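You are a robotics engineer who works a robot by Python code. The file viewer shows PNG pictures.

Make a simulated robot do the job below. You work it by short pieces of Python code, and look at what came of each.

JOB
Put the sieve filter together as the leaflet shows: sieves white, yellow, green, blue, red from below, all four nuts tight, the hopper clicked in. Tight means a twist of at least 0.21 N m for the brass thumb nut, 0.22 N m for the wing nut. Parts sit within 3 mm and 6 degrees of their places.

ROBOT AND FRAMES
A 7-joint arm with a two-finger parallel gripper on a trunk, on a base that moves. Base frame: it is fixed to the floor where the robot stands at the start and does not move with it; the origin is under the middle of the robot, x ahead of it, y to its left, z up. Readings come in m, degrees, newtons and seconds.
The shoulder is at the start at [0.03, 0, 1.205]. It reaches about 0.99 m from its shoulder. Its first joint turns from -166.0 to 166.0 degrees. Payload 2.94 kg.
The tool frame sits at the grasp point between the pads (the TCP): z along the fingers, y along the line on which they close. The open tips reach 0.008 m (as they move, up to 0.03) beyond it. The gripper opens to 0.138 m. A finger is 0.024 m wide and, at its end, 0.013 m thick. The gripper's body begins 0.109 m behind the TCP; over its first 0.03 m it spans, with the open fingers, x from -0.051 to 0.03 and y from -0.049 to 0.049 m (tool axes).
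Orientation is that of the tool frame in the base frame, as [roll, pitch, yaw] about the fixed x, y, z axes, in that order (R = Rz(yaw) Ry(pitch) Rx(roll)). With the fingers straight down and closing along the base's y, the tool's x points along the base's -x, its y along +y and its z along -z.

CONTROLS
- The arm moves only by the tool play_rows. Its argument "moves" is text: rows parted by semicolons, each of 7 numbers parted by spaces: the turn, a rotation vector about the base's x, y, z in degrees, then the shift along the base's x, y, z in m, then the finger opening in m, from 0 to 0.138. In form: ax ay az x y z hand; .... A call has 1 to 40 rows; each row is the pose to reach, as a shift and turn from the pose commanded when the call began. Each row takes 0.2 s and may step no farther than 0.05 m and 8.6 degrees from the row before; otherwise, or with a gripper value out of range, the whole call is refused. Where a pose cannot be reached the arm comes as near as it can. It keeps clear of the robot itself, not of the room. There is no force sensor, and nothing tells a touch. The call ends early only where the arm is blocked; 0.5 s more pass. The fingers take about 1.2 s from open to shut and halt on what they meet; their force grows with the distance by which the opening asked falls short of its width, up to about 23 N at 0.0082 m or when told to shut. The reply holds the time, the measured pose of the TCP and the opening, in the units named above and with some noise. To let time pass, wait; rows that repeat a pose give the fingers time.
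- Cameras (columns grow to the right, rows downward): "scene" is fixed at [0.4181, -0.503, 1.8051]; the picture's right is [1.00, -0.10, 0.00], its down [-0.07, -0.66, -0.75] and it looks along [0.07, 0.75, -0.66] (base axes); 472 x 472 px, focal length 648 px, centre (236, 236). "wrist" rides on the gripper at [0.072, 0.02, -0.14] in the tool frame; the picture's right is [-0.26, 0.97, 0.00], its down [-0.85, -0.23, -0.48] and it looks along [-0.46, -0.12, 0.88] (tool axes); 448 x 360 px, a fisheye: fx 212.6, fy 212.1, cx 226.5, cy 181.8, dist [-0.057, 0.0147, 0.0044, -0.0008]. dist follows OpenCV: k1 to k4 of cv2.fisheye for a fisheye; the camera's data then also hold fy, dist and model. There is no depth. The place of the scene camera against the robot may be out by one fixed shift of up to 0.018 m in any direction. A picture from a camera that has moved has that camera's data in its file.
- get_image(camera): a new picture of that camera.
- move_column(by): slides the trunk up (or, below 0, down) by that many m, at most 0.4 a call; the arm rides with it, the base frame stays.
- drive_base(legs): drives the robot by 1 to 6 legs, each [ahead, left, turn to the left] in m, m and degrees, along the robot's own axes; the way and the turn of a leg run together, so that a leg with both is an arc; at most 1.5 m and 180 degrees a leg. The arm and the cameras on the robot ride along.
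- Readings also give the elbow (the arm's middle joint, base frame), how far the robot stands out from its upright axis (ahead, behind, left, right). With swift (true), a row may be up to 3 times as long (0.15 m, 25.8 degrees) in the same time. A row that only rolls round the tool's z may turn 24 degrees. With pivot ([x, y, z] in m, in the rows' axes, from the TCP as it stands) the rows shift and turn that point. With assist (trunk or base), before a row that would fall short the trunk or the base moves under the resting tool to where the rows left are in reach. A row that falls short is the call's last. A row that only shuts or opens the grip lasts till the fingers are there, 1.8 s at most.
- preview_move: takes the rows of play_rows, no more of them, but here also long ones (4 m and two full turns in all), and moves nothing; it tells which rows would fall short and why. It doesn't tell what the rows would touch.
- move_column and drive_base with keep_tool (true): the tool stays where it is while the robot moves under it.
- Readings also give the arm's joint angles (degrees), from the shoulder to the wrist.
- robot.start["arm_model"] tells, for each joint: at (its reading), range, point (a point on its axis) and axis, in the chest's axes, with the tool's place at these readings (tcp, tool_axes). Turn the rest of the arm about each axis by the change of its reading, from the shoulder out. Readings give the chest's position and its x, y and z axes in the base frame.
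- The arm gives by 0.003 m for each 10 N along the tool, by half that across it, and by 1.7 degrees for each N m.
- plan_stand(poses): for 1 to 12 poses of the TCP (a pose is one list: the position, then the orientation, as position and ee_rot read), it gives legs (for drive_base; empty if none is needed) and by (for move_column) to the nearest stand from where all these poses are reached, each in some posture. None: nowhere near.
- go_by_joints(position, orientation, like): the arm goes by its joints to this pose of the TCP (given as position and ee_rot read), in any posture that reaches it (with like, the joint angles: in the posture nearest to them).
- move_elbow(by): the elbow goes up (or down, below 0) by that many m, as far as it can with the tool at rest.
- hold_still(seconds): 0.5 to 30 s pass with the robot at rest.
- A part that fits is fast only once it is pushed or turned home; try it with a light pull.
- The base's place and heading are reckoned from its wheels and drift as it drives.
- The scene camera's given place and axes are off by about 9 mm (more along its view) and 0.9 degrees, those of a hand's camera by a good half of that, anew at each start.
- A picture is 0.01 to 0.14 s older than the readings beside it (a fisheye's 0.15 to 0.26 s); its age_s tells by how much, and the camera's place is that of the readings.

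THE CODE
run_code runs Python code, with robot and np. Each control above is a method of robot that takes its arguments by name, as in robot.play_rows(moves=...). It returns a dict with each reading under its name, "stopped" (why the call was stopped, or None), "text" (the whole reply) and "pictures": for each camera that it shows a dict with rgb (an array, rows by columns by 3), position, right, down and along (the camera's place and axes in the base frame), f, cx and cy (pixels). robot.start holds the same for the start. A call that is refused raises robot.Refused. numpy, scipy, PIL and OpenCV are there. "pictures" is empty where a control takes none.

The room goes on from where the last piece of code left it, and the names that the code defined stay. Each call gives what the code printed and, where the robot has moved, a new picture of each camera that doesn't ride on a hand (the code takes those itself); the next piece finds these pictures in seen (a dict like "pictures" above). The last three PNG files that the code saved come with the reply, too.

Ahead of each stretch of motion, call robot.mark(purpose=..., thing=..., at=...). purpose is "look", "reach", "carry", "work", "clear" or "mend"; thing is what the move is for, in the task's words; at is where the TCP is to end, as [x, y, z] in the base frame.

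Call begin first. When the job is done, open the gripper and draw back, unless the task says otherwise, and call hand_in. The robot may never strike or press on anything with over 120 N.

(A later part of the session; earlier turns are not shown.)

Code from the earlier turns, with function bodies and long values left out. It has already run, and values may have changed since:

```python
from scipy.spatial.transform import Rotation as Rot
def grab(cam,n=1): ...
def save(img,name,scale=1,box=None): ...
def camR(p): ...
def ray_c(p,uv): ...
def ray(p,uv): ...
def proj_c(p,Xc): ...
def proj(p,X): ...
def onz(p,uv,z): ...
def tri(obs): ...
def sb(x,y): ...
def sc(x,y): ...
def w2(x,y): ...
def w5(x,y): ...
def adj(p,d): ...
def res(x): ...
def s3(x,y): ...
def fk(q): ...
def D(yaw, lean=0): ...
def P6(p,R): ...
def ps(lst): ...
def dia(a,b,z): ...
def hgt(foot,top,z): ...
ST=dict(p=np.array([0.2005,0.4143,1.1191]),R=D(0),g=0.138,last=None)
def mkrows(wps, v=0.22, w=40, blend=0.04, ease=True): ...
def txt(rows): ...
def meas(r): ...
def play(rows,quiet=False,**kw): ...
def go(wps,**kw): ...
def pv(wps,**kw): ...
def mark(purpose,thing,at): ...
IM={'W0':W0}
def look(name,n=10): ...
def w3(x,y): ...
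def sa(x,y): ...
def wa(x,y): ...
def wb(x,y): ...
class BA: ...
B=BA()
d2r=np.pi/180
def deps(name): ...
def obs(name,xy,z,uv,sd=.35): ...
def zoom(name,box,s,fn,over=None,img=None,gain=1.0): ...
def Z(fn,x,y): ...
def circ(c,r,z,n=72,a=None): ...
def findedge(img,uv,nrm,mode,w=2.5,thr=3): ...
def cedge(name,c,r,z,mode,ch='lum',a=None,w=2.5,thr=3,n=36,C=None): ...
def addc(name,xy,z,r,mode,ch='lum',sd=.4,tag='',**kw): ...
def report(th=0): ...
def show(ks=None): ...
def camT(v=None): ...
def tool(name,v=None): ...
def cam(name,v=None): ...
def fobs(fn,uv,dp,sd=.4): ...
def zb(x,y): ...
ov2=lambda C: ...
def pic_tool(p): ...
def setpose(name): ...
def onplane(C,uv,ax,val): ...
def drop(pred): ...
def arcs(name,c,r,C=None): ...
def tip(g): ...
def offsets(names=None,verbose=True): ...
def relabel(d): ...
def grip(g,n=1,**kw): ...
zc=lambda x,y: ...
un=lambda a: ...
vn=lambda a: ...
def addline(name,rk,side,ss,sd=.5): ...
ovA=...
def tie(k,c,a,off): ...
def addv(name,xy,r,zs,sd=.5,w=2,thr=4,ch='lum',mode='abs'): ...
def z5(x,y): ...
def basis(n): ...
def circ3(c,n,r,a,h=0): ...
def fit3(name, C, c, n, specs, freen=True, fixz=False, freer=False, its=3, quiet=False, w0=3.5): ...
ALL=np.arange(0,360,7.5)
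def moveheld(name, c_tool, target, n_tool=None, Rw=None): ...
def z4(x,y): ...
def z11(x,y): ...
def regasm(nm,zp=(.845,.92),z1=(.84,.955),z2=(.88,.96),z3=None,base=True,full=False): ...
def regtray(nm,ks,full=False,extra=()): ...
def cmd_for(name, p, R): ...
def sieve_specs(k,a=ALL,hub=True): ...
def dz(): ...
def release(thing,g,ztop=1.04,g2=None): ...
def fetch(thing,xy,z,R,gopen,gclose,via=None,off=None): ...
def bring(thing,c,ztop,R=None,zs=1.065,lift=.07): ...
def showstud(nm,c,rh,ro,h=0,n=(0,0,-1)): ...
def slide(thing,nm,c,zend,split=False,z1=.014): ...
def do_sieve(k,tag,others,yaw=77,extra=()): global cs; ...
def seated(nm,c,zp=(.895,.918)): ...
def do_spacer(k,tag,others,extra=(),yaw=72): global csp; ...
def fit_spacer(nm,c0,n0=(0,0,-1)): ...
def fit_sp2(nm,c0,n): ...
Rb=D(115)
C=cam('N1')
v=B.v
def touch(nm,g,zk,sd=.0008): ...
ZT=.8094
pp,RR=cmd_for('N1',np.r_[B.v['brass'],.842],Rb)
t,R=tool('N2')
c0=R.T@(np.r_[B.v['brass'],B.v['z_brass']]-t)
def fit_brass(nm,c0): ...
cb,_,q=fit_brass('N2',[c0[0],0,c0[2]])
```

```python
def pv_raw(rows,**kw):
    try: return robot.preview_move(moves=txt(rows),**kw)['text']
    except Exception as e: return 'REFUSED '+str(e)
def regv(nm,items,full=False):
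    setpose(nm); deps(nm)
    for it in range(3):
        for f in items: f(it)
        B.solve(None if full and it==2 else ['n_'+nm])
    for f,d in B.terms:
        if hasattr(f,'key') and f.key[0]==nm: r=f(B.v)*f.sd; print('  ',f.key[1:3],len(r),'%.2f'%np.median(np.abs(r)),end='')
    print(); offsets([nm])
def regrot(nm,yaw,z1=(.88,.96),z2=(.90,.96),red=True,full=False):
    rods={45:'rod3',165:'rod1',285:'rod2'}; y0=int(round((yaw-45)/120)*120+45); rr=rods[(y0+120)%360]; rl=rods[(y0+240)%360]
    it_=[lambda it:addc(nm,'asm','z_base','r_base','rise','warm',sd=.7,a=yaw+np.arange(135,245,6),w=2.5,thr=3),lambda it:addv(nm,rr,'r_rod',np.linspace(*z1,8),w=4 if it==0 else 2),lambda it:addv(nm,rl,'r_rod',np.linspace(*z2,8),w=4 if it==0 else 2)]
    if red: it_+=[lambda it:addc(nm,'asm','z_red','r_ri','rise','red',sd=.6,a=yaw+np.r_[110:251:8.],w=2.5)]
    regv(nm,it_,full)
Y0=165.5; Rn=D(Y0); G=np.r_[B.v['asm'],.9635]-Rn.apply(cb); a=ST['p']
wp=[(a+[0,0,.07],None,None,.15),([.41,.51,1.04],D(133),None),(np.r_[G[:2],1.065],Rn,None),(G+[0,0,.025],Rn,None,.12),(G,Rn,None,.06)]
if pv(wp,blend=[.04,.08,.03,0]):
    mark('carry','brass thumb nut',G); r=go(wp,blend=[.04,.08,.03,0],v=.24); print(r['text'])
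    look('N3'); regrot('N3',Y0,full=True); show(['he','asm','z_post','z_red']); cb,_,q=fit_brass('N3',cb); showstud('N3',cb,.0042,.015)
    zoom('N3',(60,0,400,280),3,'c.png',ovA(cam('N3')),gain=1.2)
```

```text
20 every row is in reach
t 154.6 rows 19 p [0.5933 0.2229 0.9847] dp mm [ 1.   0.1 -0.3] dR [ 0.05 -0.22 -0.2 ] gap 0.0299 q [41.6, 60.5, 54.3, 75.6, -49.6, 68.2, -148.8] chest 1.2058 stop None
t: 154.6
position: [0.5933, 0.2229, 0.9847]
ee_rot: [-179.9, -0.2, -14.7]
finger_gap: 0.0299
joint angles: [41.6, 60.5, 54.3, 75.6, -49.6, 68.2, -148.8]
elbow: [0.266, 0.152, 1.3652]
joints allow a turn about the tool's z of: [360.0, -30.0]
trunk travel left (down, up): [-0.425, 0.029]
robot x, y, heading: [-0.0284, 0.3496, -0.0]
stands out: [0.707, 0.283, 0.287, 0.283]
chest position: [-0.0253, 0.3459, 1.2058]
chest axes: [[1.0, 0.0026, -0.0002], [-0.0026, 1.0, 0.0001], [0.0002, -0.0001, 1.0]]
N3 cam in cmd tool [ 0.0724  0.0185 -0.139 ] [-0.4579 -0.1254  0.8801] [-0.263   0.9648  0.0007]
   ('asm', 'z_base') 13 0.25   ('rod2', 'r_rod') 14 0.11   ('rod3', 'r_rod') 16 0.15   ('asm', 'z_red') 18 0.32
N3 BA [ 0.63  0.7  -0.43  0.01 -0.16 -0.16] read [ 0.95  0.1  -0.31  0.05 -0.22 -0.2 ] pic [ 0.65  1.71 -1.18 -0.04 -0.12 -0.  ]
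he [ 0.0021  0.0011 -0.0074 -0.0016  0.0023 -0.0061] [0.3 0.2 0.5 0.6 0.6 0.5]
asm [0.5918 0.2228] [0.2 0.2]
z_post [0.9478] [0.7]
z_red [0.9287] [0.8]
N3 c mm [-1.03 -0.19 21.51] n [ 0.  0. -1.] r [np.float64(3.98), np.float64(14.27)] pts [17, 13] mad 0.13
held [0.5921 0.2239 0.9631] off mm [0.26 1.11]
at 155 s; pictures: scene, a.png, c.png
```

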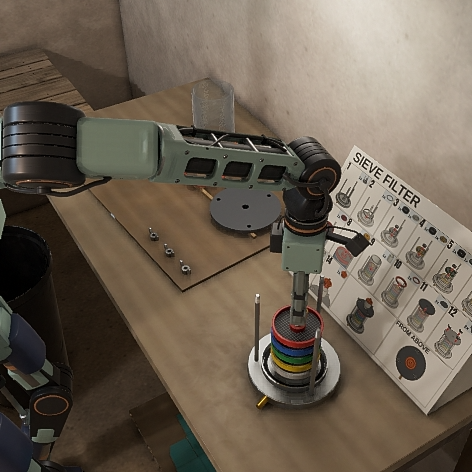

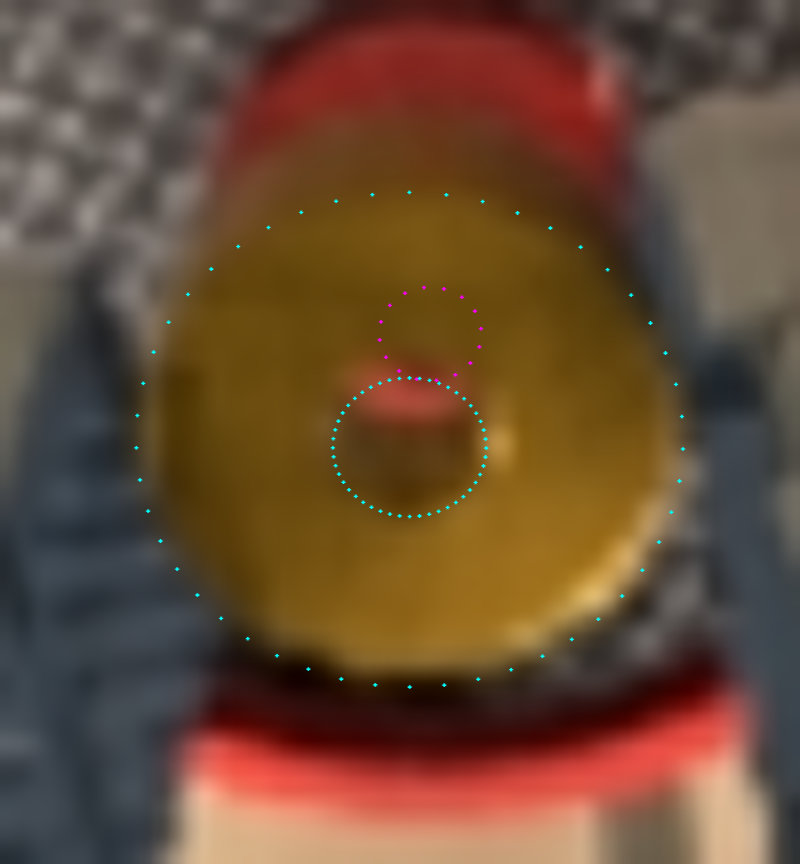

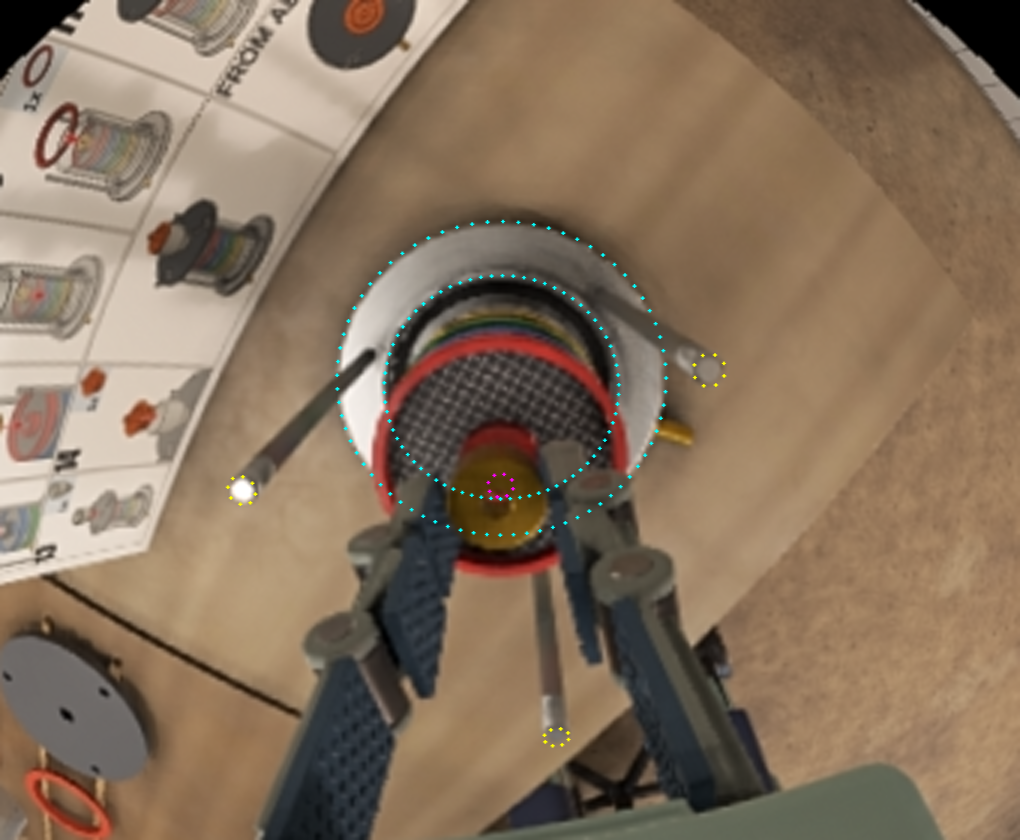

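```python
cb,_,q=fit_brass('N2',[0,0,.0214]); t,R=tool('N3'); print('off',((t+R@cb)[:2]-B.v['asm'])*1e3,(t+R@cb)[2])
pp,RR=moveheld('N3',cb,np.r_[B.v['asm'],.9565],Rw=Rn)
mark('carry','brass thumb nut',pp); go([(pp+[0,0,.0055],RR,None,.01),(pp,RR,None,.015)],blend=0,ease=False)
look('N4'); regrot('N4',Y0); t,R=tool('N4'); print('nut top',t+R@cb); showstud('N4',cb,.0042,.015)
def rollrows(deg,dz_,step=22.,g=None,ease=True):
    N=int(np.ceil(abs(deg)/step))+(1 if ease else 0); w=np.ones(N)
    if ease and N>3: w[0]=w[-1]=.5
    f=np.cumsum(w)/w.sum(); ax=ST['R'].apply([0,0,1.])
    return [(ST['p']+ax*dz_*a,Rot.from_rotvec(ax*np.radians(deg*a))*ST['R'],ST['g'] if g is None else g) for a in f]
print(pv_raw(rollrows(170,.001)))
```

```text
N2 c mm [-0.2  -0.01 21.4 ] n [ 0.  0. -1.] r [np.float64(4.14), np.float64(14.53)] pts [24, 13] mad 0.09
off [1.0111 0.7252] 0.9631764202730232
t 155.7 rows 3 p [0.5907 0.2219 0.9777] dp mm [-0.7 -0.2 -0.6] dR [ 0.06 -0.38 -0.36] gap 0.0299 q [41.6, 60.8, 54.0, 76.1, -49.8, 67.6, -148.7] chest 1.2059 stop None
N4 cam in cmd tool [ 0.071   0.0199 -0.1403] [-0.4549 -0.1281  0.8812] [-0.2663  0.9639  0.0027]
   ('asm', 'z_base') 12 0.17   ('rod2', 'r_rod') 14 0.09   ('rod3', 'r_rod') 16 0.22   ('asm', 'z_red') 18 0.27
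N4 BA [ 0.55  0.69 -0.2   0.05 -0.32 -0.39] read [-0.7  -0.18 -0.63  0.06 -0.38 -0.36] pic [-0.43  0.9  -0.01 -0.02 -0.31 -0.2 ]
nut top [0.5918 0.2228 0.9567]
held [0.5918 0.2228 0.9567] off mm [-0.02  0.01]
every row is in reach
at 156 s; pictures: scene, a.png
```

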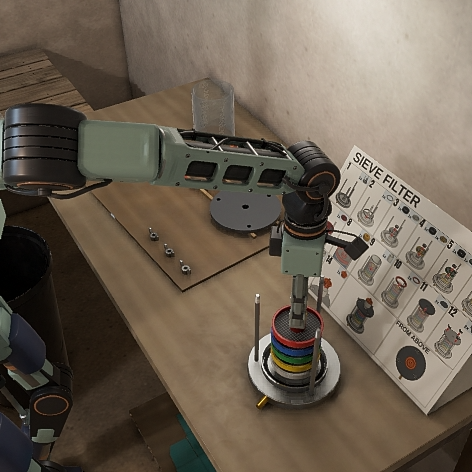

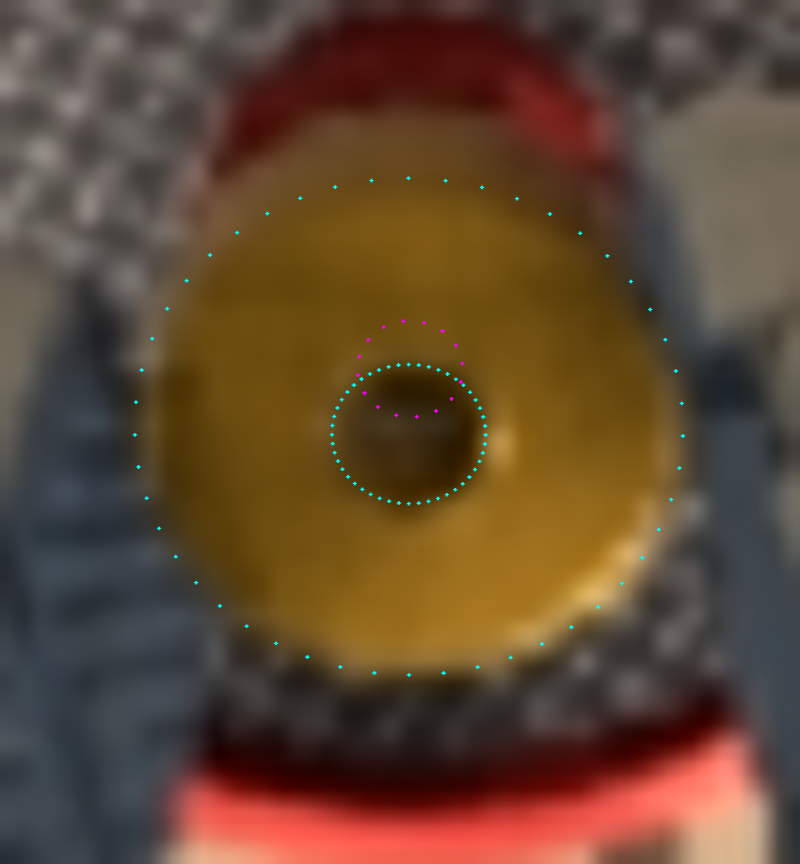

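```python
mark('work','brass thumb nut',ST['p']-[0,0,.004]); go([(ST['p']-[0,0,.004],None,None,.015)],ease=False)
look('N5'); regrot('N5',Y0); t,R=tool('N5'); print('nut top',t+R@cb); fit_brass('N5',cb); showstud('N5',cb,.0042,.015)
```

```text
t 156.4 rows 2 p [0.5919 0.2224 0.9726] dp mm [ 0.5  0.3 -1.7] dR [ 0.06 -0.38 -0.36] gap 0.0299 q [41.5, 61.1, 53.7, 76.2, -50.0, 67.1, -148.6] chest 1.2058 stop None
N5 cam in cmd tool [ 0.0707  0.0201 -0.1399] [-0.4549 -0.1284  0.8812] [-0.2675  0.9636  0.0023]
   ('asm', 'z_base') 12 0.20   ('rod2', 'r_rod') 14 0.14   ('rod3', 'r_rod') 16 0.20   ('asm', 'z_red') 18 0.31
N5 BA [ 0.61  0.57 -0.77  0.03 -0.32 -0.4 ] read [ 0.5   0.32 -1.73  0.06 -0.38 -0.36] pic [-0.84  0.85 -0.39 -0.03 -0.28 -0.27]
nut top [0.5919 0.2227 0.9522]
N5 c mm [-0.44  0.11 21.4 ] n [ 0.  0. -1.] r [np.float64(4.1), np.float64(14.69)] pts [24, 13] mad 0.17
held [0.5919 0.2227 0.9522] off mm [ 0.04 -0.12]
at 156 s; pictures: scene, a.png
```

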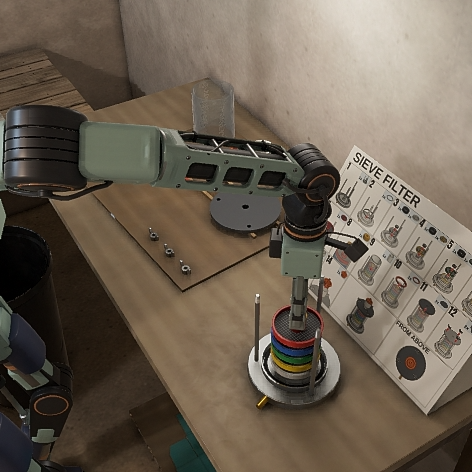

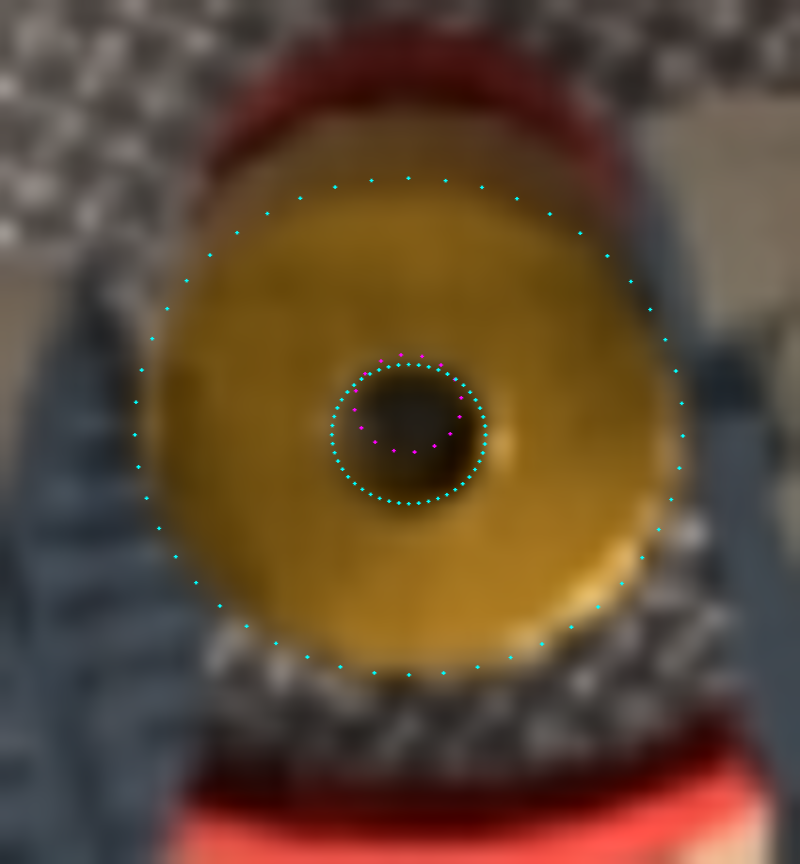

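```python
mark('work','brass thumb nut',ST['p']-[0,0,.0055]); go([(ST['p']-[0,0,.0055],None,None,.015)],ease=False)
look('N6'); regrot('N6',Y0); t,R=tool('N6'); print('nut top',t+R@cb); fit_brass('N6',cb); showstud('N6',cb,.0042,.015)
```

```text
t 157.1 rows 2 p [0.5921 0.2221 0.973 ] dp mm [0.7 0.  4.2] dR [-0.06 -0.45 -0.36] gap 0.0299 q [41.4, 61.2, 53.5, 76.2, -50.1, 66.9, -148.5] chest 1.2043 stop None
N6 cam in cmd tool [ 0.0709  0.0198 -0.144 ] [-0.4537 -0.128   0.8819] [-0.2679  0.9634  0.0022]
   ('asm', 'z_base') 13 0.22   ('rod2', 'r_rod') 14 0.08   ('rod3', 'r_rod') 16 0.15   ('asm', 'z_red') 18 0.24
N6 BA [ 0.27  0.63  3.88 -0.05 -0.33 -0.41] read [ 0.7   0.02  4.17 -0.06 -0.45 -0.36] pic [-0.35  1.04  3.59 -0.08 -0.36 -0.29]
nut top [0.5915 0.2227 0.9513]
N6 c mm [-0.13  0.18 21.4 ] n [ 0.  0. -1.] r [np.float64(4.31), np.float64(14.94)] pts [22, 13] mad 0.18
held [0.5915 0.2227 0.9513] off mm [-0.3  -0.09]
at 157 s; pictures: scene, a.png
```

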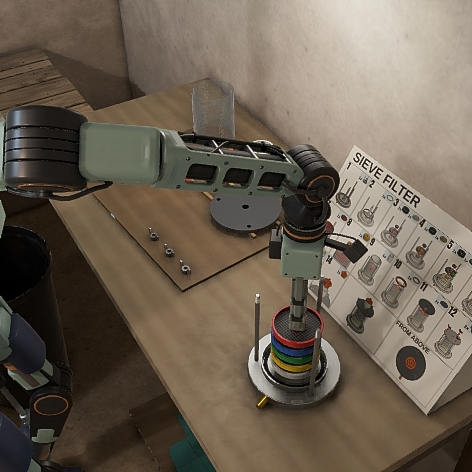

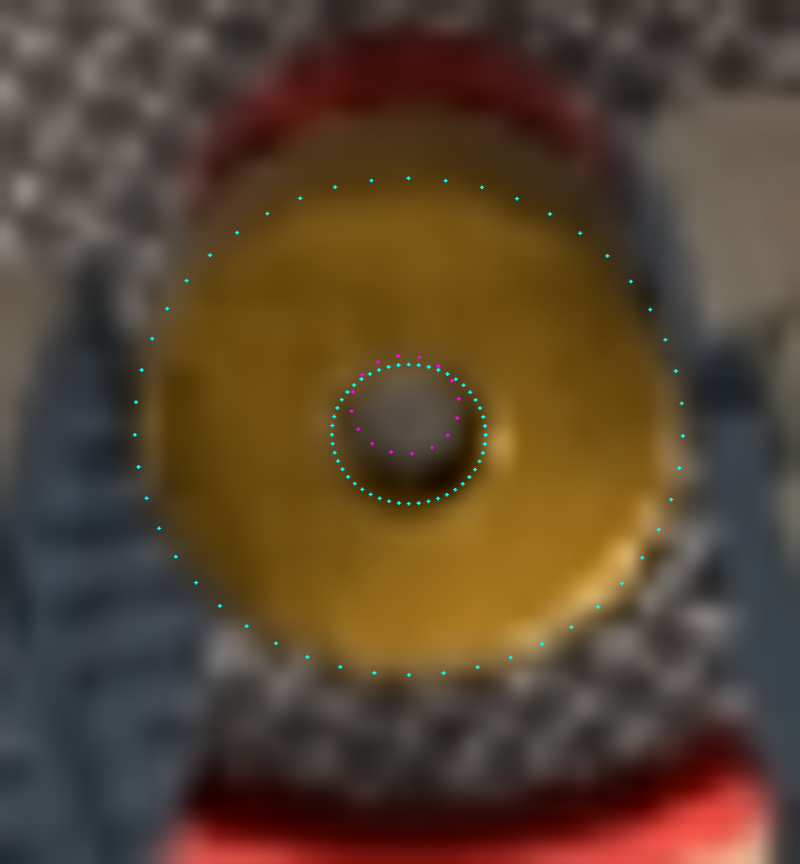

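```python
def yawof(R):
    x_=-R.apply([1,0,0]); return np.degrees(np.arctan2(x_[1],x_[0]))
mark('work','brass thumb nut',ST['p'])
rows=rollrows(312,0); rows=[(p_+[0,0,.0008],R_,g_) for p_,R_,g_ in rows]
r=play(rows); print(r['text'])
look('N7'); y=yawof(ST['R']); print(y); regrot('N7',y); t,R=tool('N7'); print('nut top',t+R@cb); fit_brass('N7',cb); showstud('N7',cb,.0042,.015)
zoom('N7',(60,0,400,280),3,'c.png',ovA(cam('N7')),gain=1.2)
```

```text
t 160.7 rows 16 p [0.5917 0.2215 0.9708] dp mm [ 0.3 -0.6  1.2] dR [ 0.04 -0.03 -0.56] gap 0.0296 q [5.0, 49.5, -11.7, 75.9, 10.9, 55.7, 128.0] chest 1.2047 stop None
t: 160.7
position: [0.5917, 0.2215, 0.9708]
ee_rot: [-179.9, 0.1, 33.1]
finger_gap: 0.0296
joint angles: [5.0, 49.5, -11.7, 75.9, 10.9, 55.7, 128.0]
elbow: [0.2982, 0.3137, 1.4133]
joints allow a turn about the tool's z of: [70.0, -340.0]
trunk travel left (down, up): [-0.425, 0.029]
robot x, y, heading: [-0.0284, 0.3496, -0.0]
stands out: [0.709, 0.283, 0.288, 0.283]
chest position: [-0.0248, 0.3463, 1.2047]
chest axes: [[1.0, 0.0027, 0.0004], [-0.0027, 1.0, -0.0002], [-0.0004, 0.0002, 1.0]]
N7 cam in cmd tool [ 0.0703  0.0189 -0.1406] [-0.4564 -0.1299  0.8802] [-0.2699  0.963   0.0021]
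-146.3366105389489
   ('asm', 'z_base') 19 0.15   ('rod3', 'r_rod') 16 0.79   ('asm', 'z_red') 18 0.13
N7 BA [ 0.11  1.09  0.73  0.11 -0.17 -0.43] read [ 0.3  -0.58  1.17  0.04 -0.03 -0.56] pic [-2.5   0.88  0.39  0.15 -0.1  -0.41]
nut top [0.5913 0.2231 0.949 ]
N7 c mm [-0.36 -0.17 21.4 ] n [ 0.  0. -1.] r [np.float64(4.4), np.float64(15.03)] pts [24, 13] mad 0.09
held [0.5913 0.2231 0.949 ] off mm [-0.5   0.27]
at 161 s; pictures: scene, a.png, c.png
```

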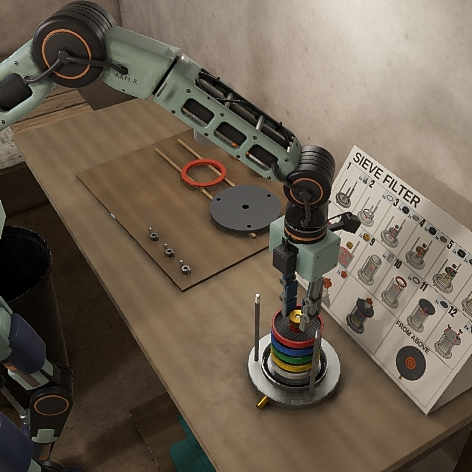

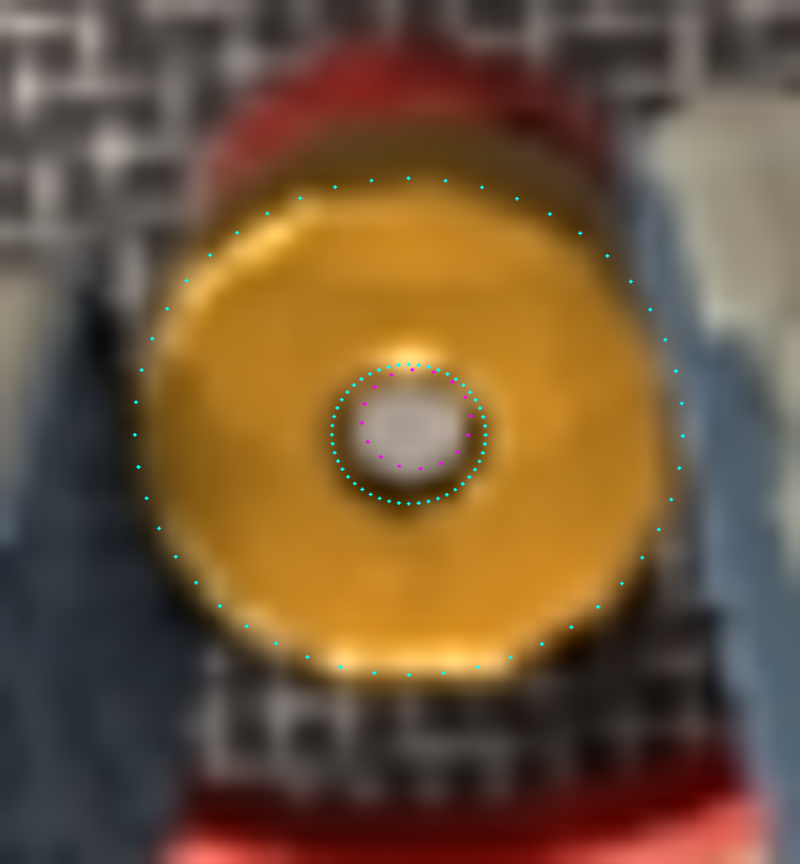

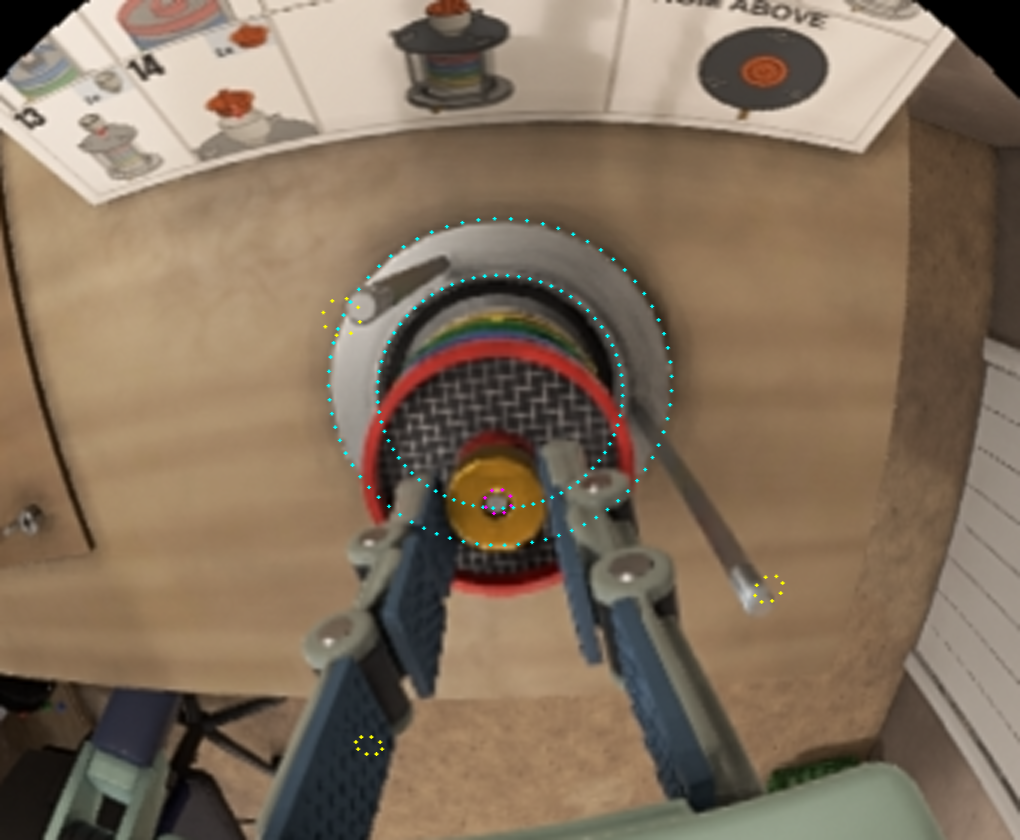

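```python
IM['S1']=grab('scene',6); IM['S1']['stand']=1; C=cam('S1')
zoom('S1',(240,265,350,420),7,'b.png',ovA(C),gain=1.2); zoom('S0',(240,265,350,420),7,'a.png',ovA(C),gain=1.2)
print([robot.get_image(camera='wrist')['pictures']['wrist']['age_s'] for i in range(3)])
p=look('N7b',6); print(np.abs(p['avg']-IM['N7']['avg']).mean())
C=cam('N7'); zoom('N7',(0,0,448,300),3,'c.png',ovA(C)+[proj(C,circ(B.v['w3'],.004,B.v['z_wing'],12)),proj(C,np.r_[B.v['tc'],ZT])],gain=1.2)
```

```text
[0.195, 0.195, 0.195]
N7b cam in cmd tool [ 0.0703  0.0189 -0.1406] [-0.4564 -0.1299  0.8802] [-0.2699  0.963   0.0021]
0.5634595
at 161 s; pictures: b.png, a.png, c.png
```

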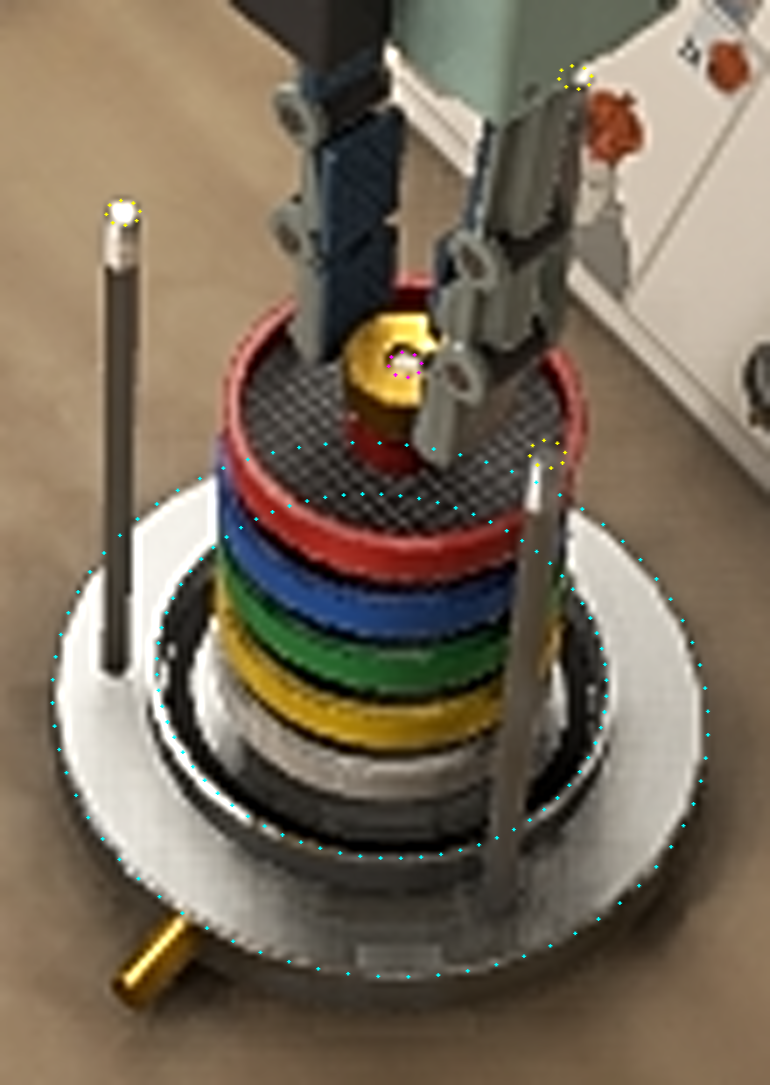

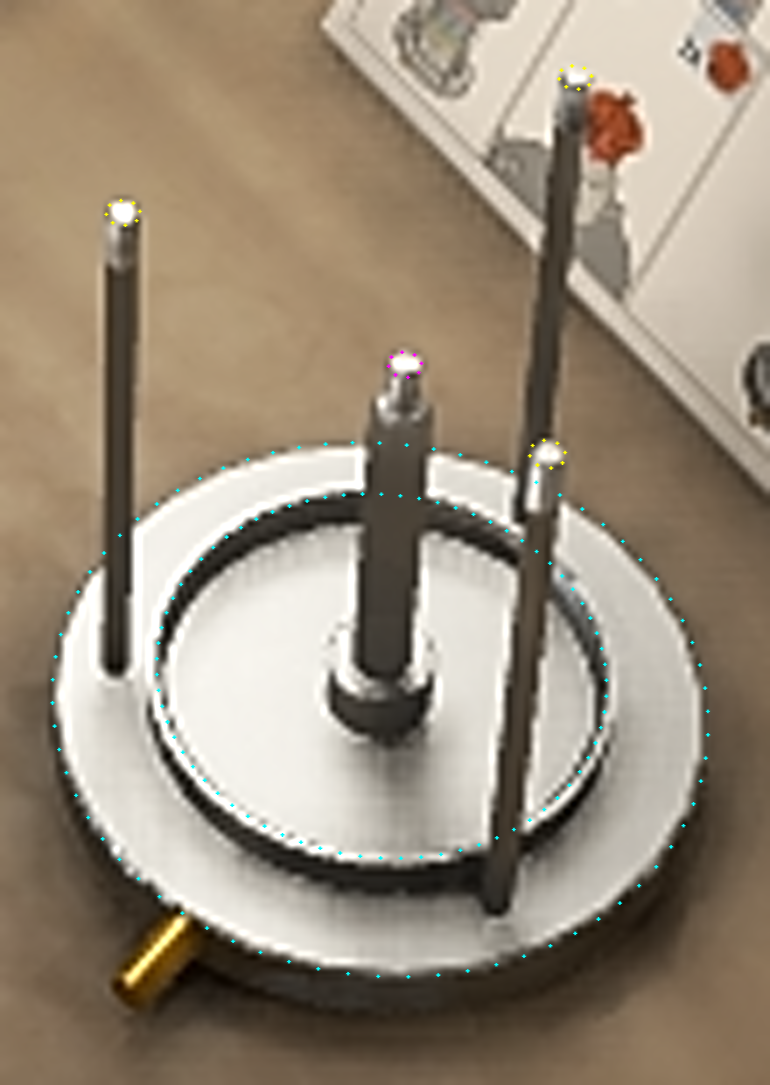

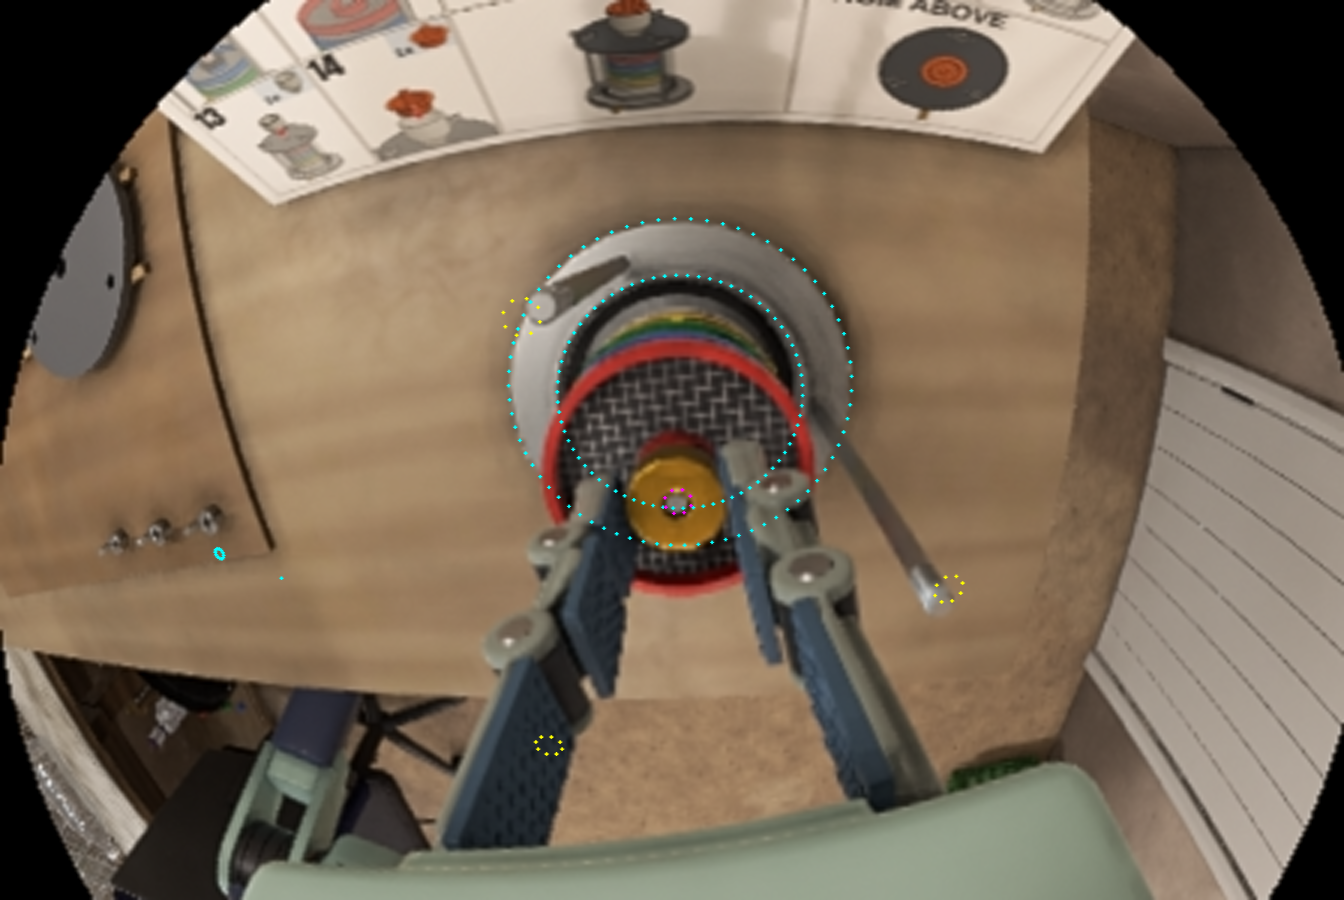

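```python
drop(lambda t:'n_N7' in t[1])
def plan_seq(*steps):
    ST0=dict(ST); rows=[]
    for s_ in steps:
        rr=s_(); rows+=rr; ST['p'],ST['R'],ST['g']=rr[-1]
    ST.update(ST0); return rows
gripr=lambda g:(lambda:[(ST['p'].copy(),ST['R'],g)])
rollr=lambda d,z=0,step=23.:(lambda:rollrows(d,z,step))
mark('work','brass thumb nut',ST['p']-[0,0,.0024])
rows=plan_seq(gripr(.040),rollr(-320),gripr(.025),rollr(340,.0026)); print(len(rows))
try: r=play(rows)
except robot.Refused as e: print('refused',e)
print(ST['last']['text'])
```

```text
33
t 168.5 rows 33 p [0.5923 0.2225 0.9689] dp mm [0.9 0.4 1.9] dR [ 0.13 -0.24 -0.26] gap 0.0293 q [2.3, 50.2, -16.2, 76.2, 15.2, 55.7, 145.2] chest 1.2045 stop None
t: 168.5
position: [0.5923, 0.2225, 0.9689]
ee_rot: [-179.9, -0.1, 13.4]
finger_gap: 0.0293
joint angles: [2.3, 50.2, -16.2, 76.2, 15.2, 55.7, 145.2]
elbow: [0.3009, 0.3266, 1.4131]
joints allow a turn about the tool's z of: [50.0, -360.0]
trunk travel left (down, up): [-0.425, 0.029]
robot x, y, heading: [-0.0284, 0.3496, -0.0]
stands out: [0.715, 0.283, 0.288, 0.283]
chest position: [-0.0246, 0.3462, 1.2045]
chest axes: [[1.0, 0.0027, 0.0002], [-0.0027, 1.0, -0.0001], [-0.0002, 0.0001, 1.0]]
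at 169 s; pictures: scene
```

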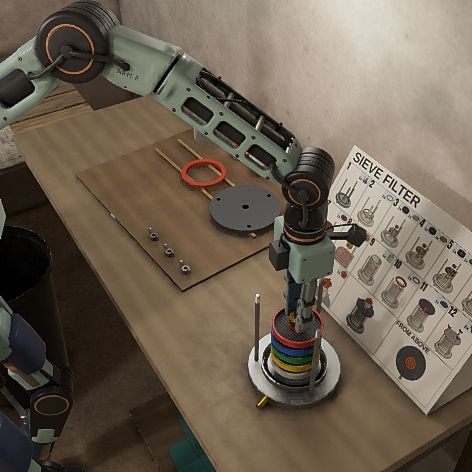

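```python
def regspin(nm):
    setpose(nm); deps(nm); B.pr['n_'+nm]=(np.zeros(6),np.r_[[.0007]*3,.15*d2r,.15*d2r,3*d2r])
def nutcheck(nm):
    look(nm); y=yawof(ST['R']); regspin(nm); B.v['n_'+nm][5]=3*d2r if ST.get('stale',True) else 0
    pick=sorted(['rod1','rod2','rod3'],key=lambda k:np.cos(np.arctan2(*(B.v[k]-B.v['asm'])[::-1])-y*d2r))[:2]
    regv(nm,[lambda it:addc(nm,'asm','z_base','r_base','rise','warm',sd=.7,a=y+np.arange(135,245,6),w=2.5,thr=3),lambda it:addc(nm,'asm','z_red','r_ri','rise','red',sd=.6,a=y+np.r_[110:251:8.],w=2.5)]+[lambda it,k=k:addv(nm,k,'r_rod',np.linspace(.89,.965,8),w=4 if it==0 else 2) for k in pick])
    c,_,q=fit3(nm,camT(),cb,[0,0,-1],[(.0150,0,'fall','yel',np.r_[120:241:7.5]),(.0150,-.012,'fall','g',np.r_[-40:41:8.])][:1],freen=False,fixz=True,w0=2.5)
    t,R=tool(nm); print('TCP',t,'nut top by grip',t+R@cb); showstud(nm,cb,.0042,.015); drop(lambda t:'n_'+nm in t[1])
nutcheck('N8'); IM['S1']=grab('scene',6); IM['S1']['stand']=1; zoom('S1',(270,295,330,350),14,'b.png',gain=1.3)
```

```text
N8 cam in cmd tool [ 0.0718  0.0196 -0.1413] [-0.4536 -0.1286  0.8818] [-0.2656  0.964   0.0039]
   ('asm', 'z_base') 14 0.14   ('asm', 'z_red') 18 0.18   ('rod3', 'r_rod') 16 0.10   ('rod2', 'r_rod') 14 0.29
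N8 BA [ 0.79  0.23  1.59  0.18 -0.24 -0.07] read [ 0.91  0.42  1.87  0.13 -0.24 -0.26] pic [ 0.02  1.19  0.84  0.2  -0.35 -0.16]
N8 c mm [-1.58 -0.13 21.4 ] n [ 0.  0. -1.] r [np.float64(15.0)] pts [17] mad 0.06
TCP [0.5922 0.2223 0.9686] nut top by grip [0.592  0.2223 0.9472]
held [0.592  0.2223 0.9472] off mm [ 0.18 -0.5 ]
at 169 s; pictures: a.png, b.png
```

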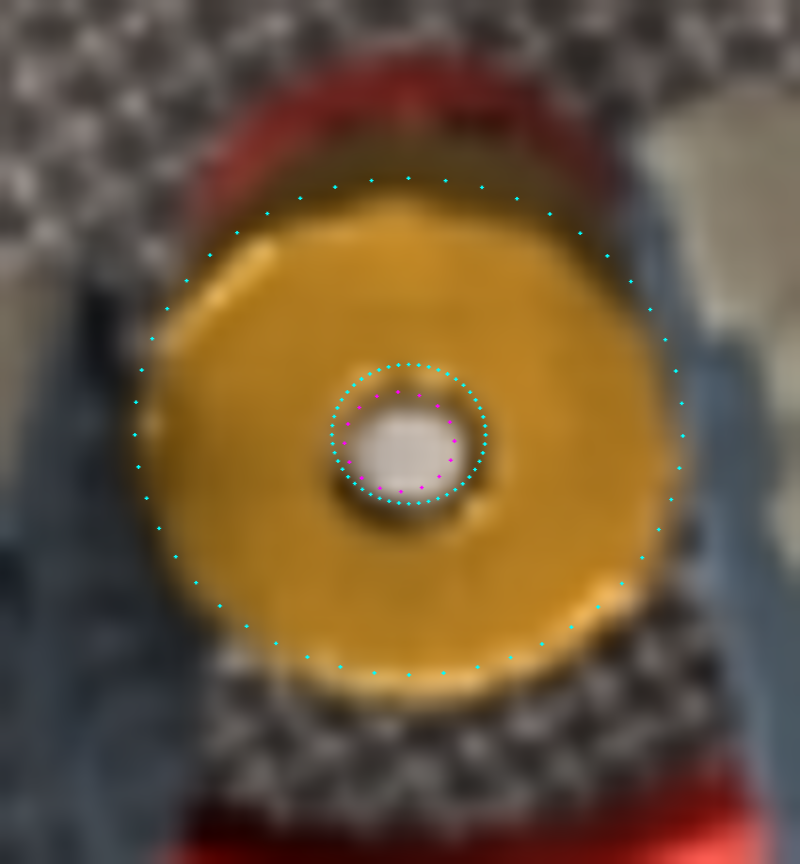

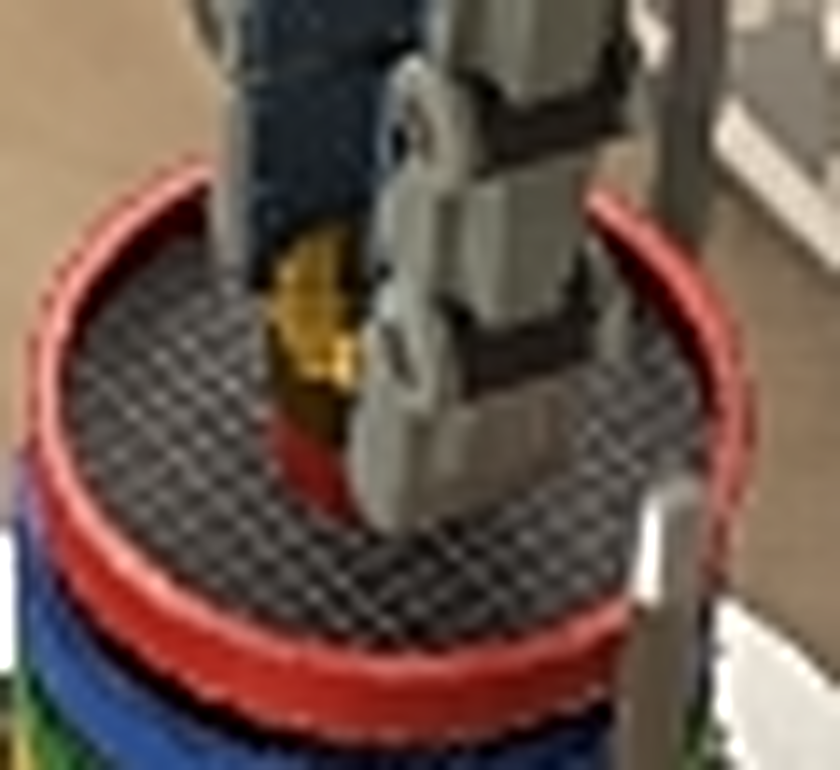

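```python
mark('work','brass thumb nut',ST['p']); grip(.040)
nutcheck('N9')
def nutheight(nm):
    C=cam(nm); v=B.v; y=yawof(IM[nm]['cR'])
    cst,_,q1=fit3(nm,C,np.r_[v['asm'],v['z_post']],[0,0,1],[(.0031,0,'fall','b',ALL[::3])],freen=False,fixz=True,freer=True,w0=2)
    out=[]
    cn,_,q2=fit3(nm,C,np.r_[v['asm'],v['z_post']],[0,0,1],[(.0146,0,'fall','yel',ALL)],freen=False,fixz=True,freer=True,w0=2.5)
    d=np.r_[v['asm'],v['z_post']]-C['position']; h=d[:2]/np.linalg.norm(d[:2]); k=np.linalg.norm(d[:2])/-d[2]
    print('nut top over stud top mm',((cn-cst)[:2]@h)/k*1e3)
    zoom(nm,(200,140,255,200),15,'b.png',[(q1,(255,0,255)),(q2,(0,255,255))],gain=1.3)
nutheight('N9')
```

```text
t 169.1 rows 1 p [0.5923 0.2226 0.9669] dp mm [ 0.9  0.5 -0.1] dR [ 0.31  0.32 -0.37] gap 0.0397 q [2.4, 50.6, -16.2, 75.6, 15.1, 56.5, 145.4] chest 1.2044 stop None
N9 cam in cmd tool [ 0.0723  0.0196 -0.1406] [-0.4621 -0.1301  0.8773] [-0.2683  0.9634  0.0016]
   ('asm', 'z_base') 13 0.20   ('asm', 'z_red') 18 0.22   ('rod3', 'r_rod') 16 0.16   ('rod2', 'r_rod') 14 0.05
N9 BA [ 0.44  0.97  0.37  0.18  0.26 -0.39] read [ 0.91  0.52 -0.13  0.31  0.32 -0.37] pic [-0.84  1.21  0.87  0.08  0.21 -0.31]
N9 c mm [-1.84  0.14 21.4 ] n [ 0.  0. -1.] r [np.float64(15.0)] pts [17] mad 0.05
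TCP [0.5918 0.223  0.9674] nut top by grip [0.5915 0.2231 0.946 ]
held [0.5915 0.2231 0.946 ] off mm [-0.36  0.24]
N9 c mm [590.87 222.94 947.79] n [0. 0. 1.] r [np.float64(2.85)] pts [16] mad 0.12
N9 c mm [590.79 222.9  947.79] n [0. 0. 1.] r [np.float64(14.86)] pts [48] mad 0.18
nut top over stud top mm 0.1652663177255708
at 169 s; pictures: scene, a.png, b.png
```

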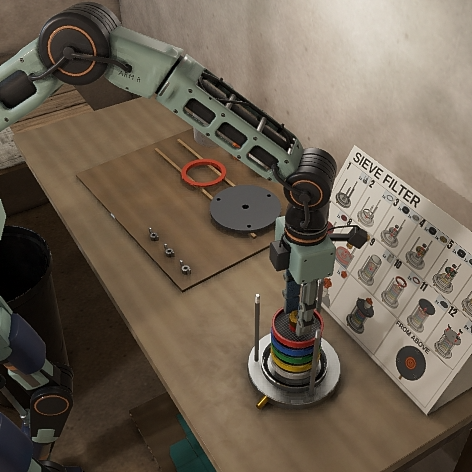

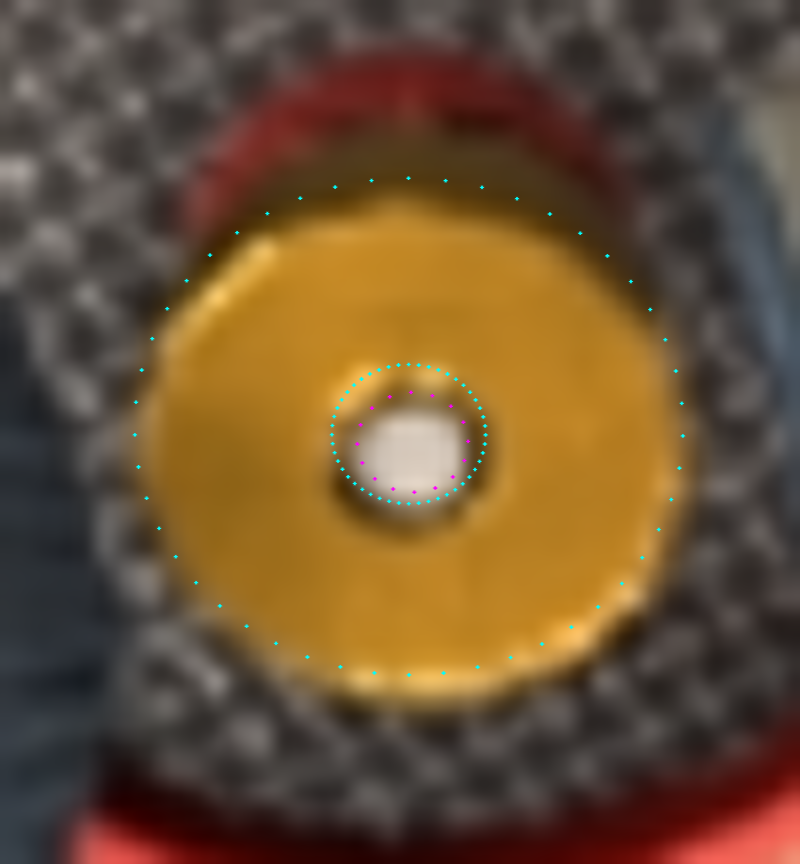

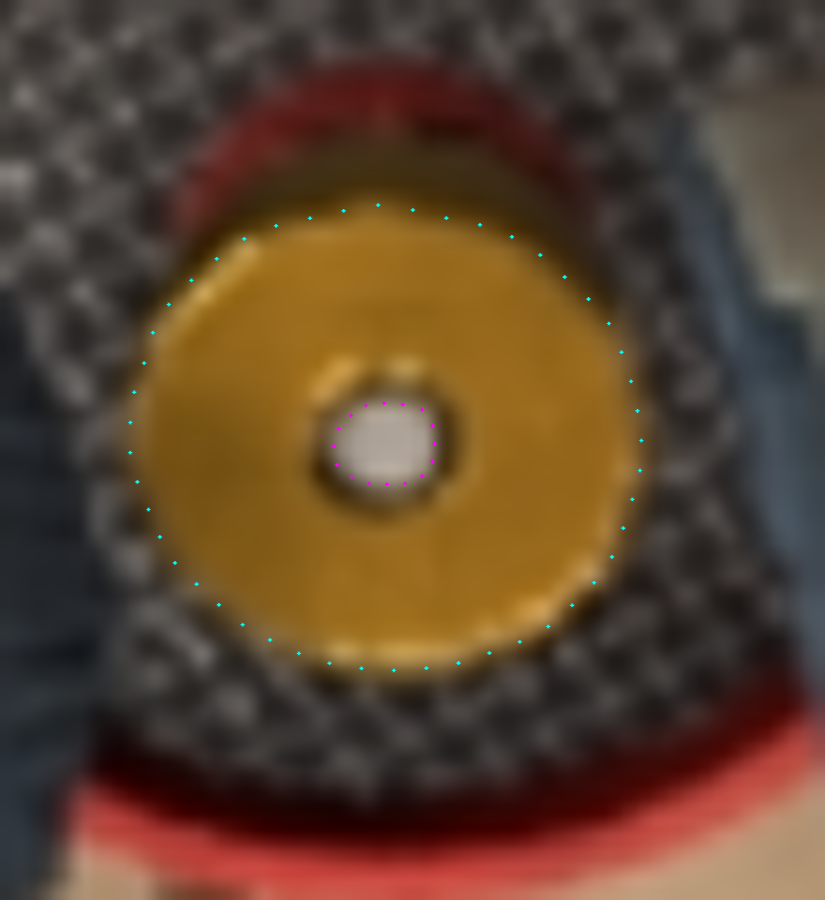

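```python
def stroke(thing,back,fwd,g,pitch=.00125,up=0.,gopen=None):
    mark('work',thing,ST['p']+[0,0,up-pitch*fwd/360])
    st=([gripr(gopen)] if gopen else [])+[rollr(-back,-up),gripr(g),rollr(fwd,pitch*fwd/360)]
    return play(plan_seq(*st))
ST['stale']=False
stroke('brass thumb nut',345,345,.025,up=.001)
nutcheck('N10'); nutheight('N10')
```

```text
t 176.7 rows 33 p [0.5916 0.2229 0.9662] dp mm [ 0.2  0.8 -0.6] dR [ 0.11 -0.14 -0.06] gap 0.0301 q [2.9, 50.2, -15.2, 76.2, 14.2, 55.5, 145.7] chest 1.2047 stop None
N10 cam in cmd tool [ 0.0709  0.0194 -0.1395] [-0.4564 -0.127   0.8808] [-0.2657  0.964   0.0013]
   ('asm', 'z_base') 13 0.32   ('asm', 'z_red') 18 0.68   ('rod3', 'r_rod') 16 0.29   ('rod2', 'r_rod') 16 0.53
N10 BA [ 0.79 -0.62 -0.16  0.17 -0.27  0.24] read [ 0.21  0.82 -0.63  0.11 -0.14 -0.06] pic [-1.23  0.84 -0.78  0.05 -0.2  -0.16]
N10 c mm [-1.8  -0.13 21.4 ] n [ 0.  0. -1.] r [np.float64(15.0)] pts [17] mad 0.13
TCP [0.5922 0.2215 0.9667] nut top by grip [0.592  0.2215 0.9453]
held [0.592  0.2215 0.9453] off mm [ 0.19 -1.36]
N10 c mm [591.25 221.52 947.79] n [0. 0. 1.] r [np.float64(2.99)] pts [16] mad 0.08
N10 c mm [591.63 221.53 947.79] n [0. 0. 1.] r [np.float64(14.73)] pts [48] mad 0.2
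nut top over stud top mm -0.8102692781763967
at 177 s; pictures: scene, a.png, b.png
```

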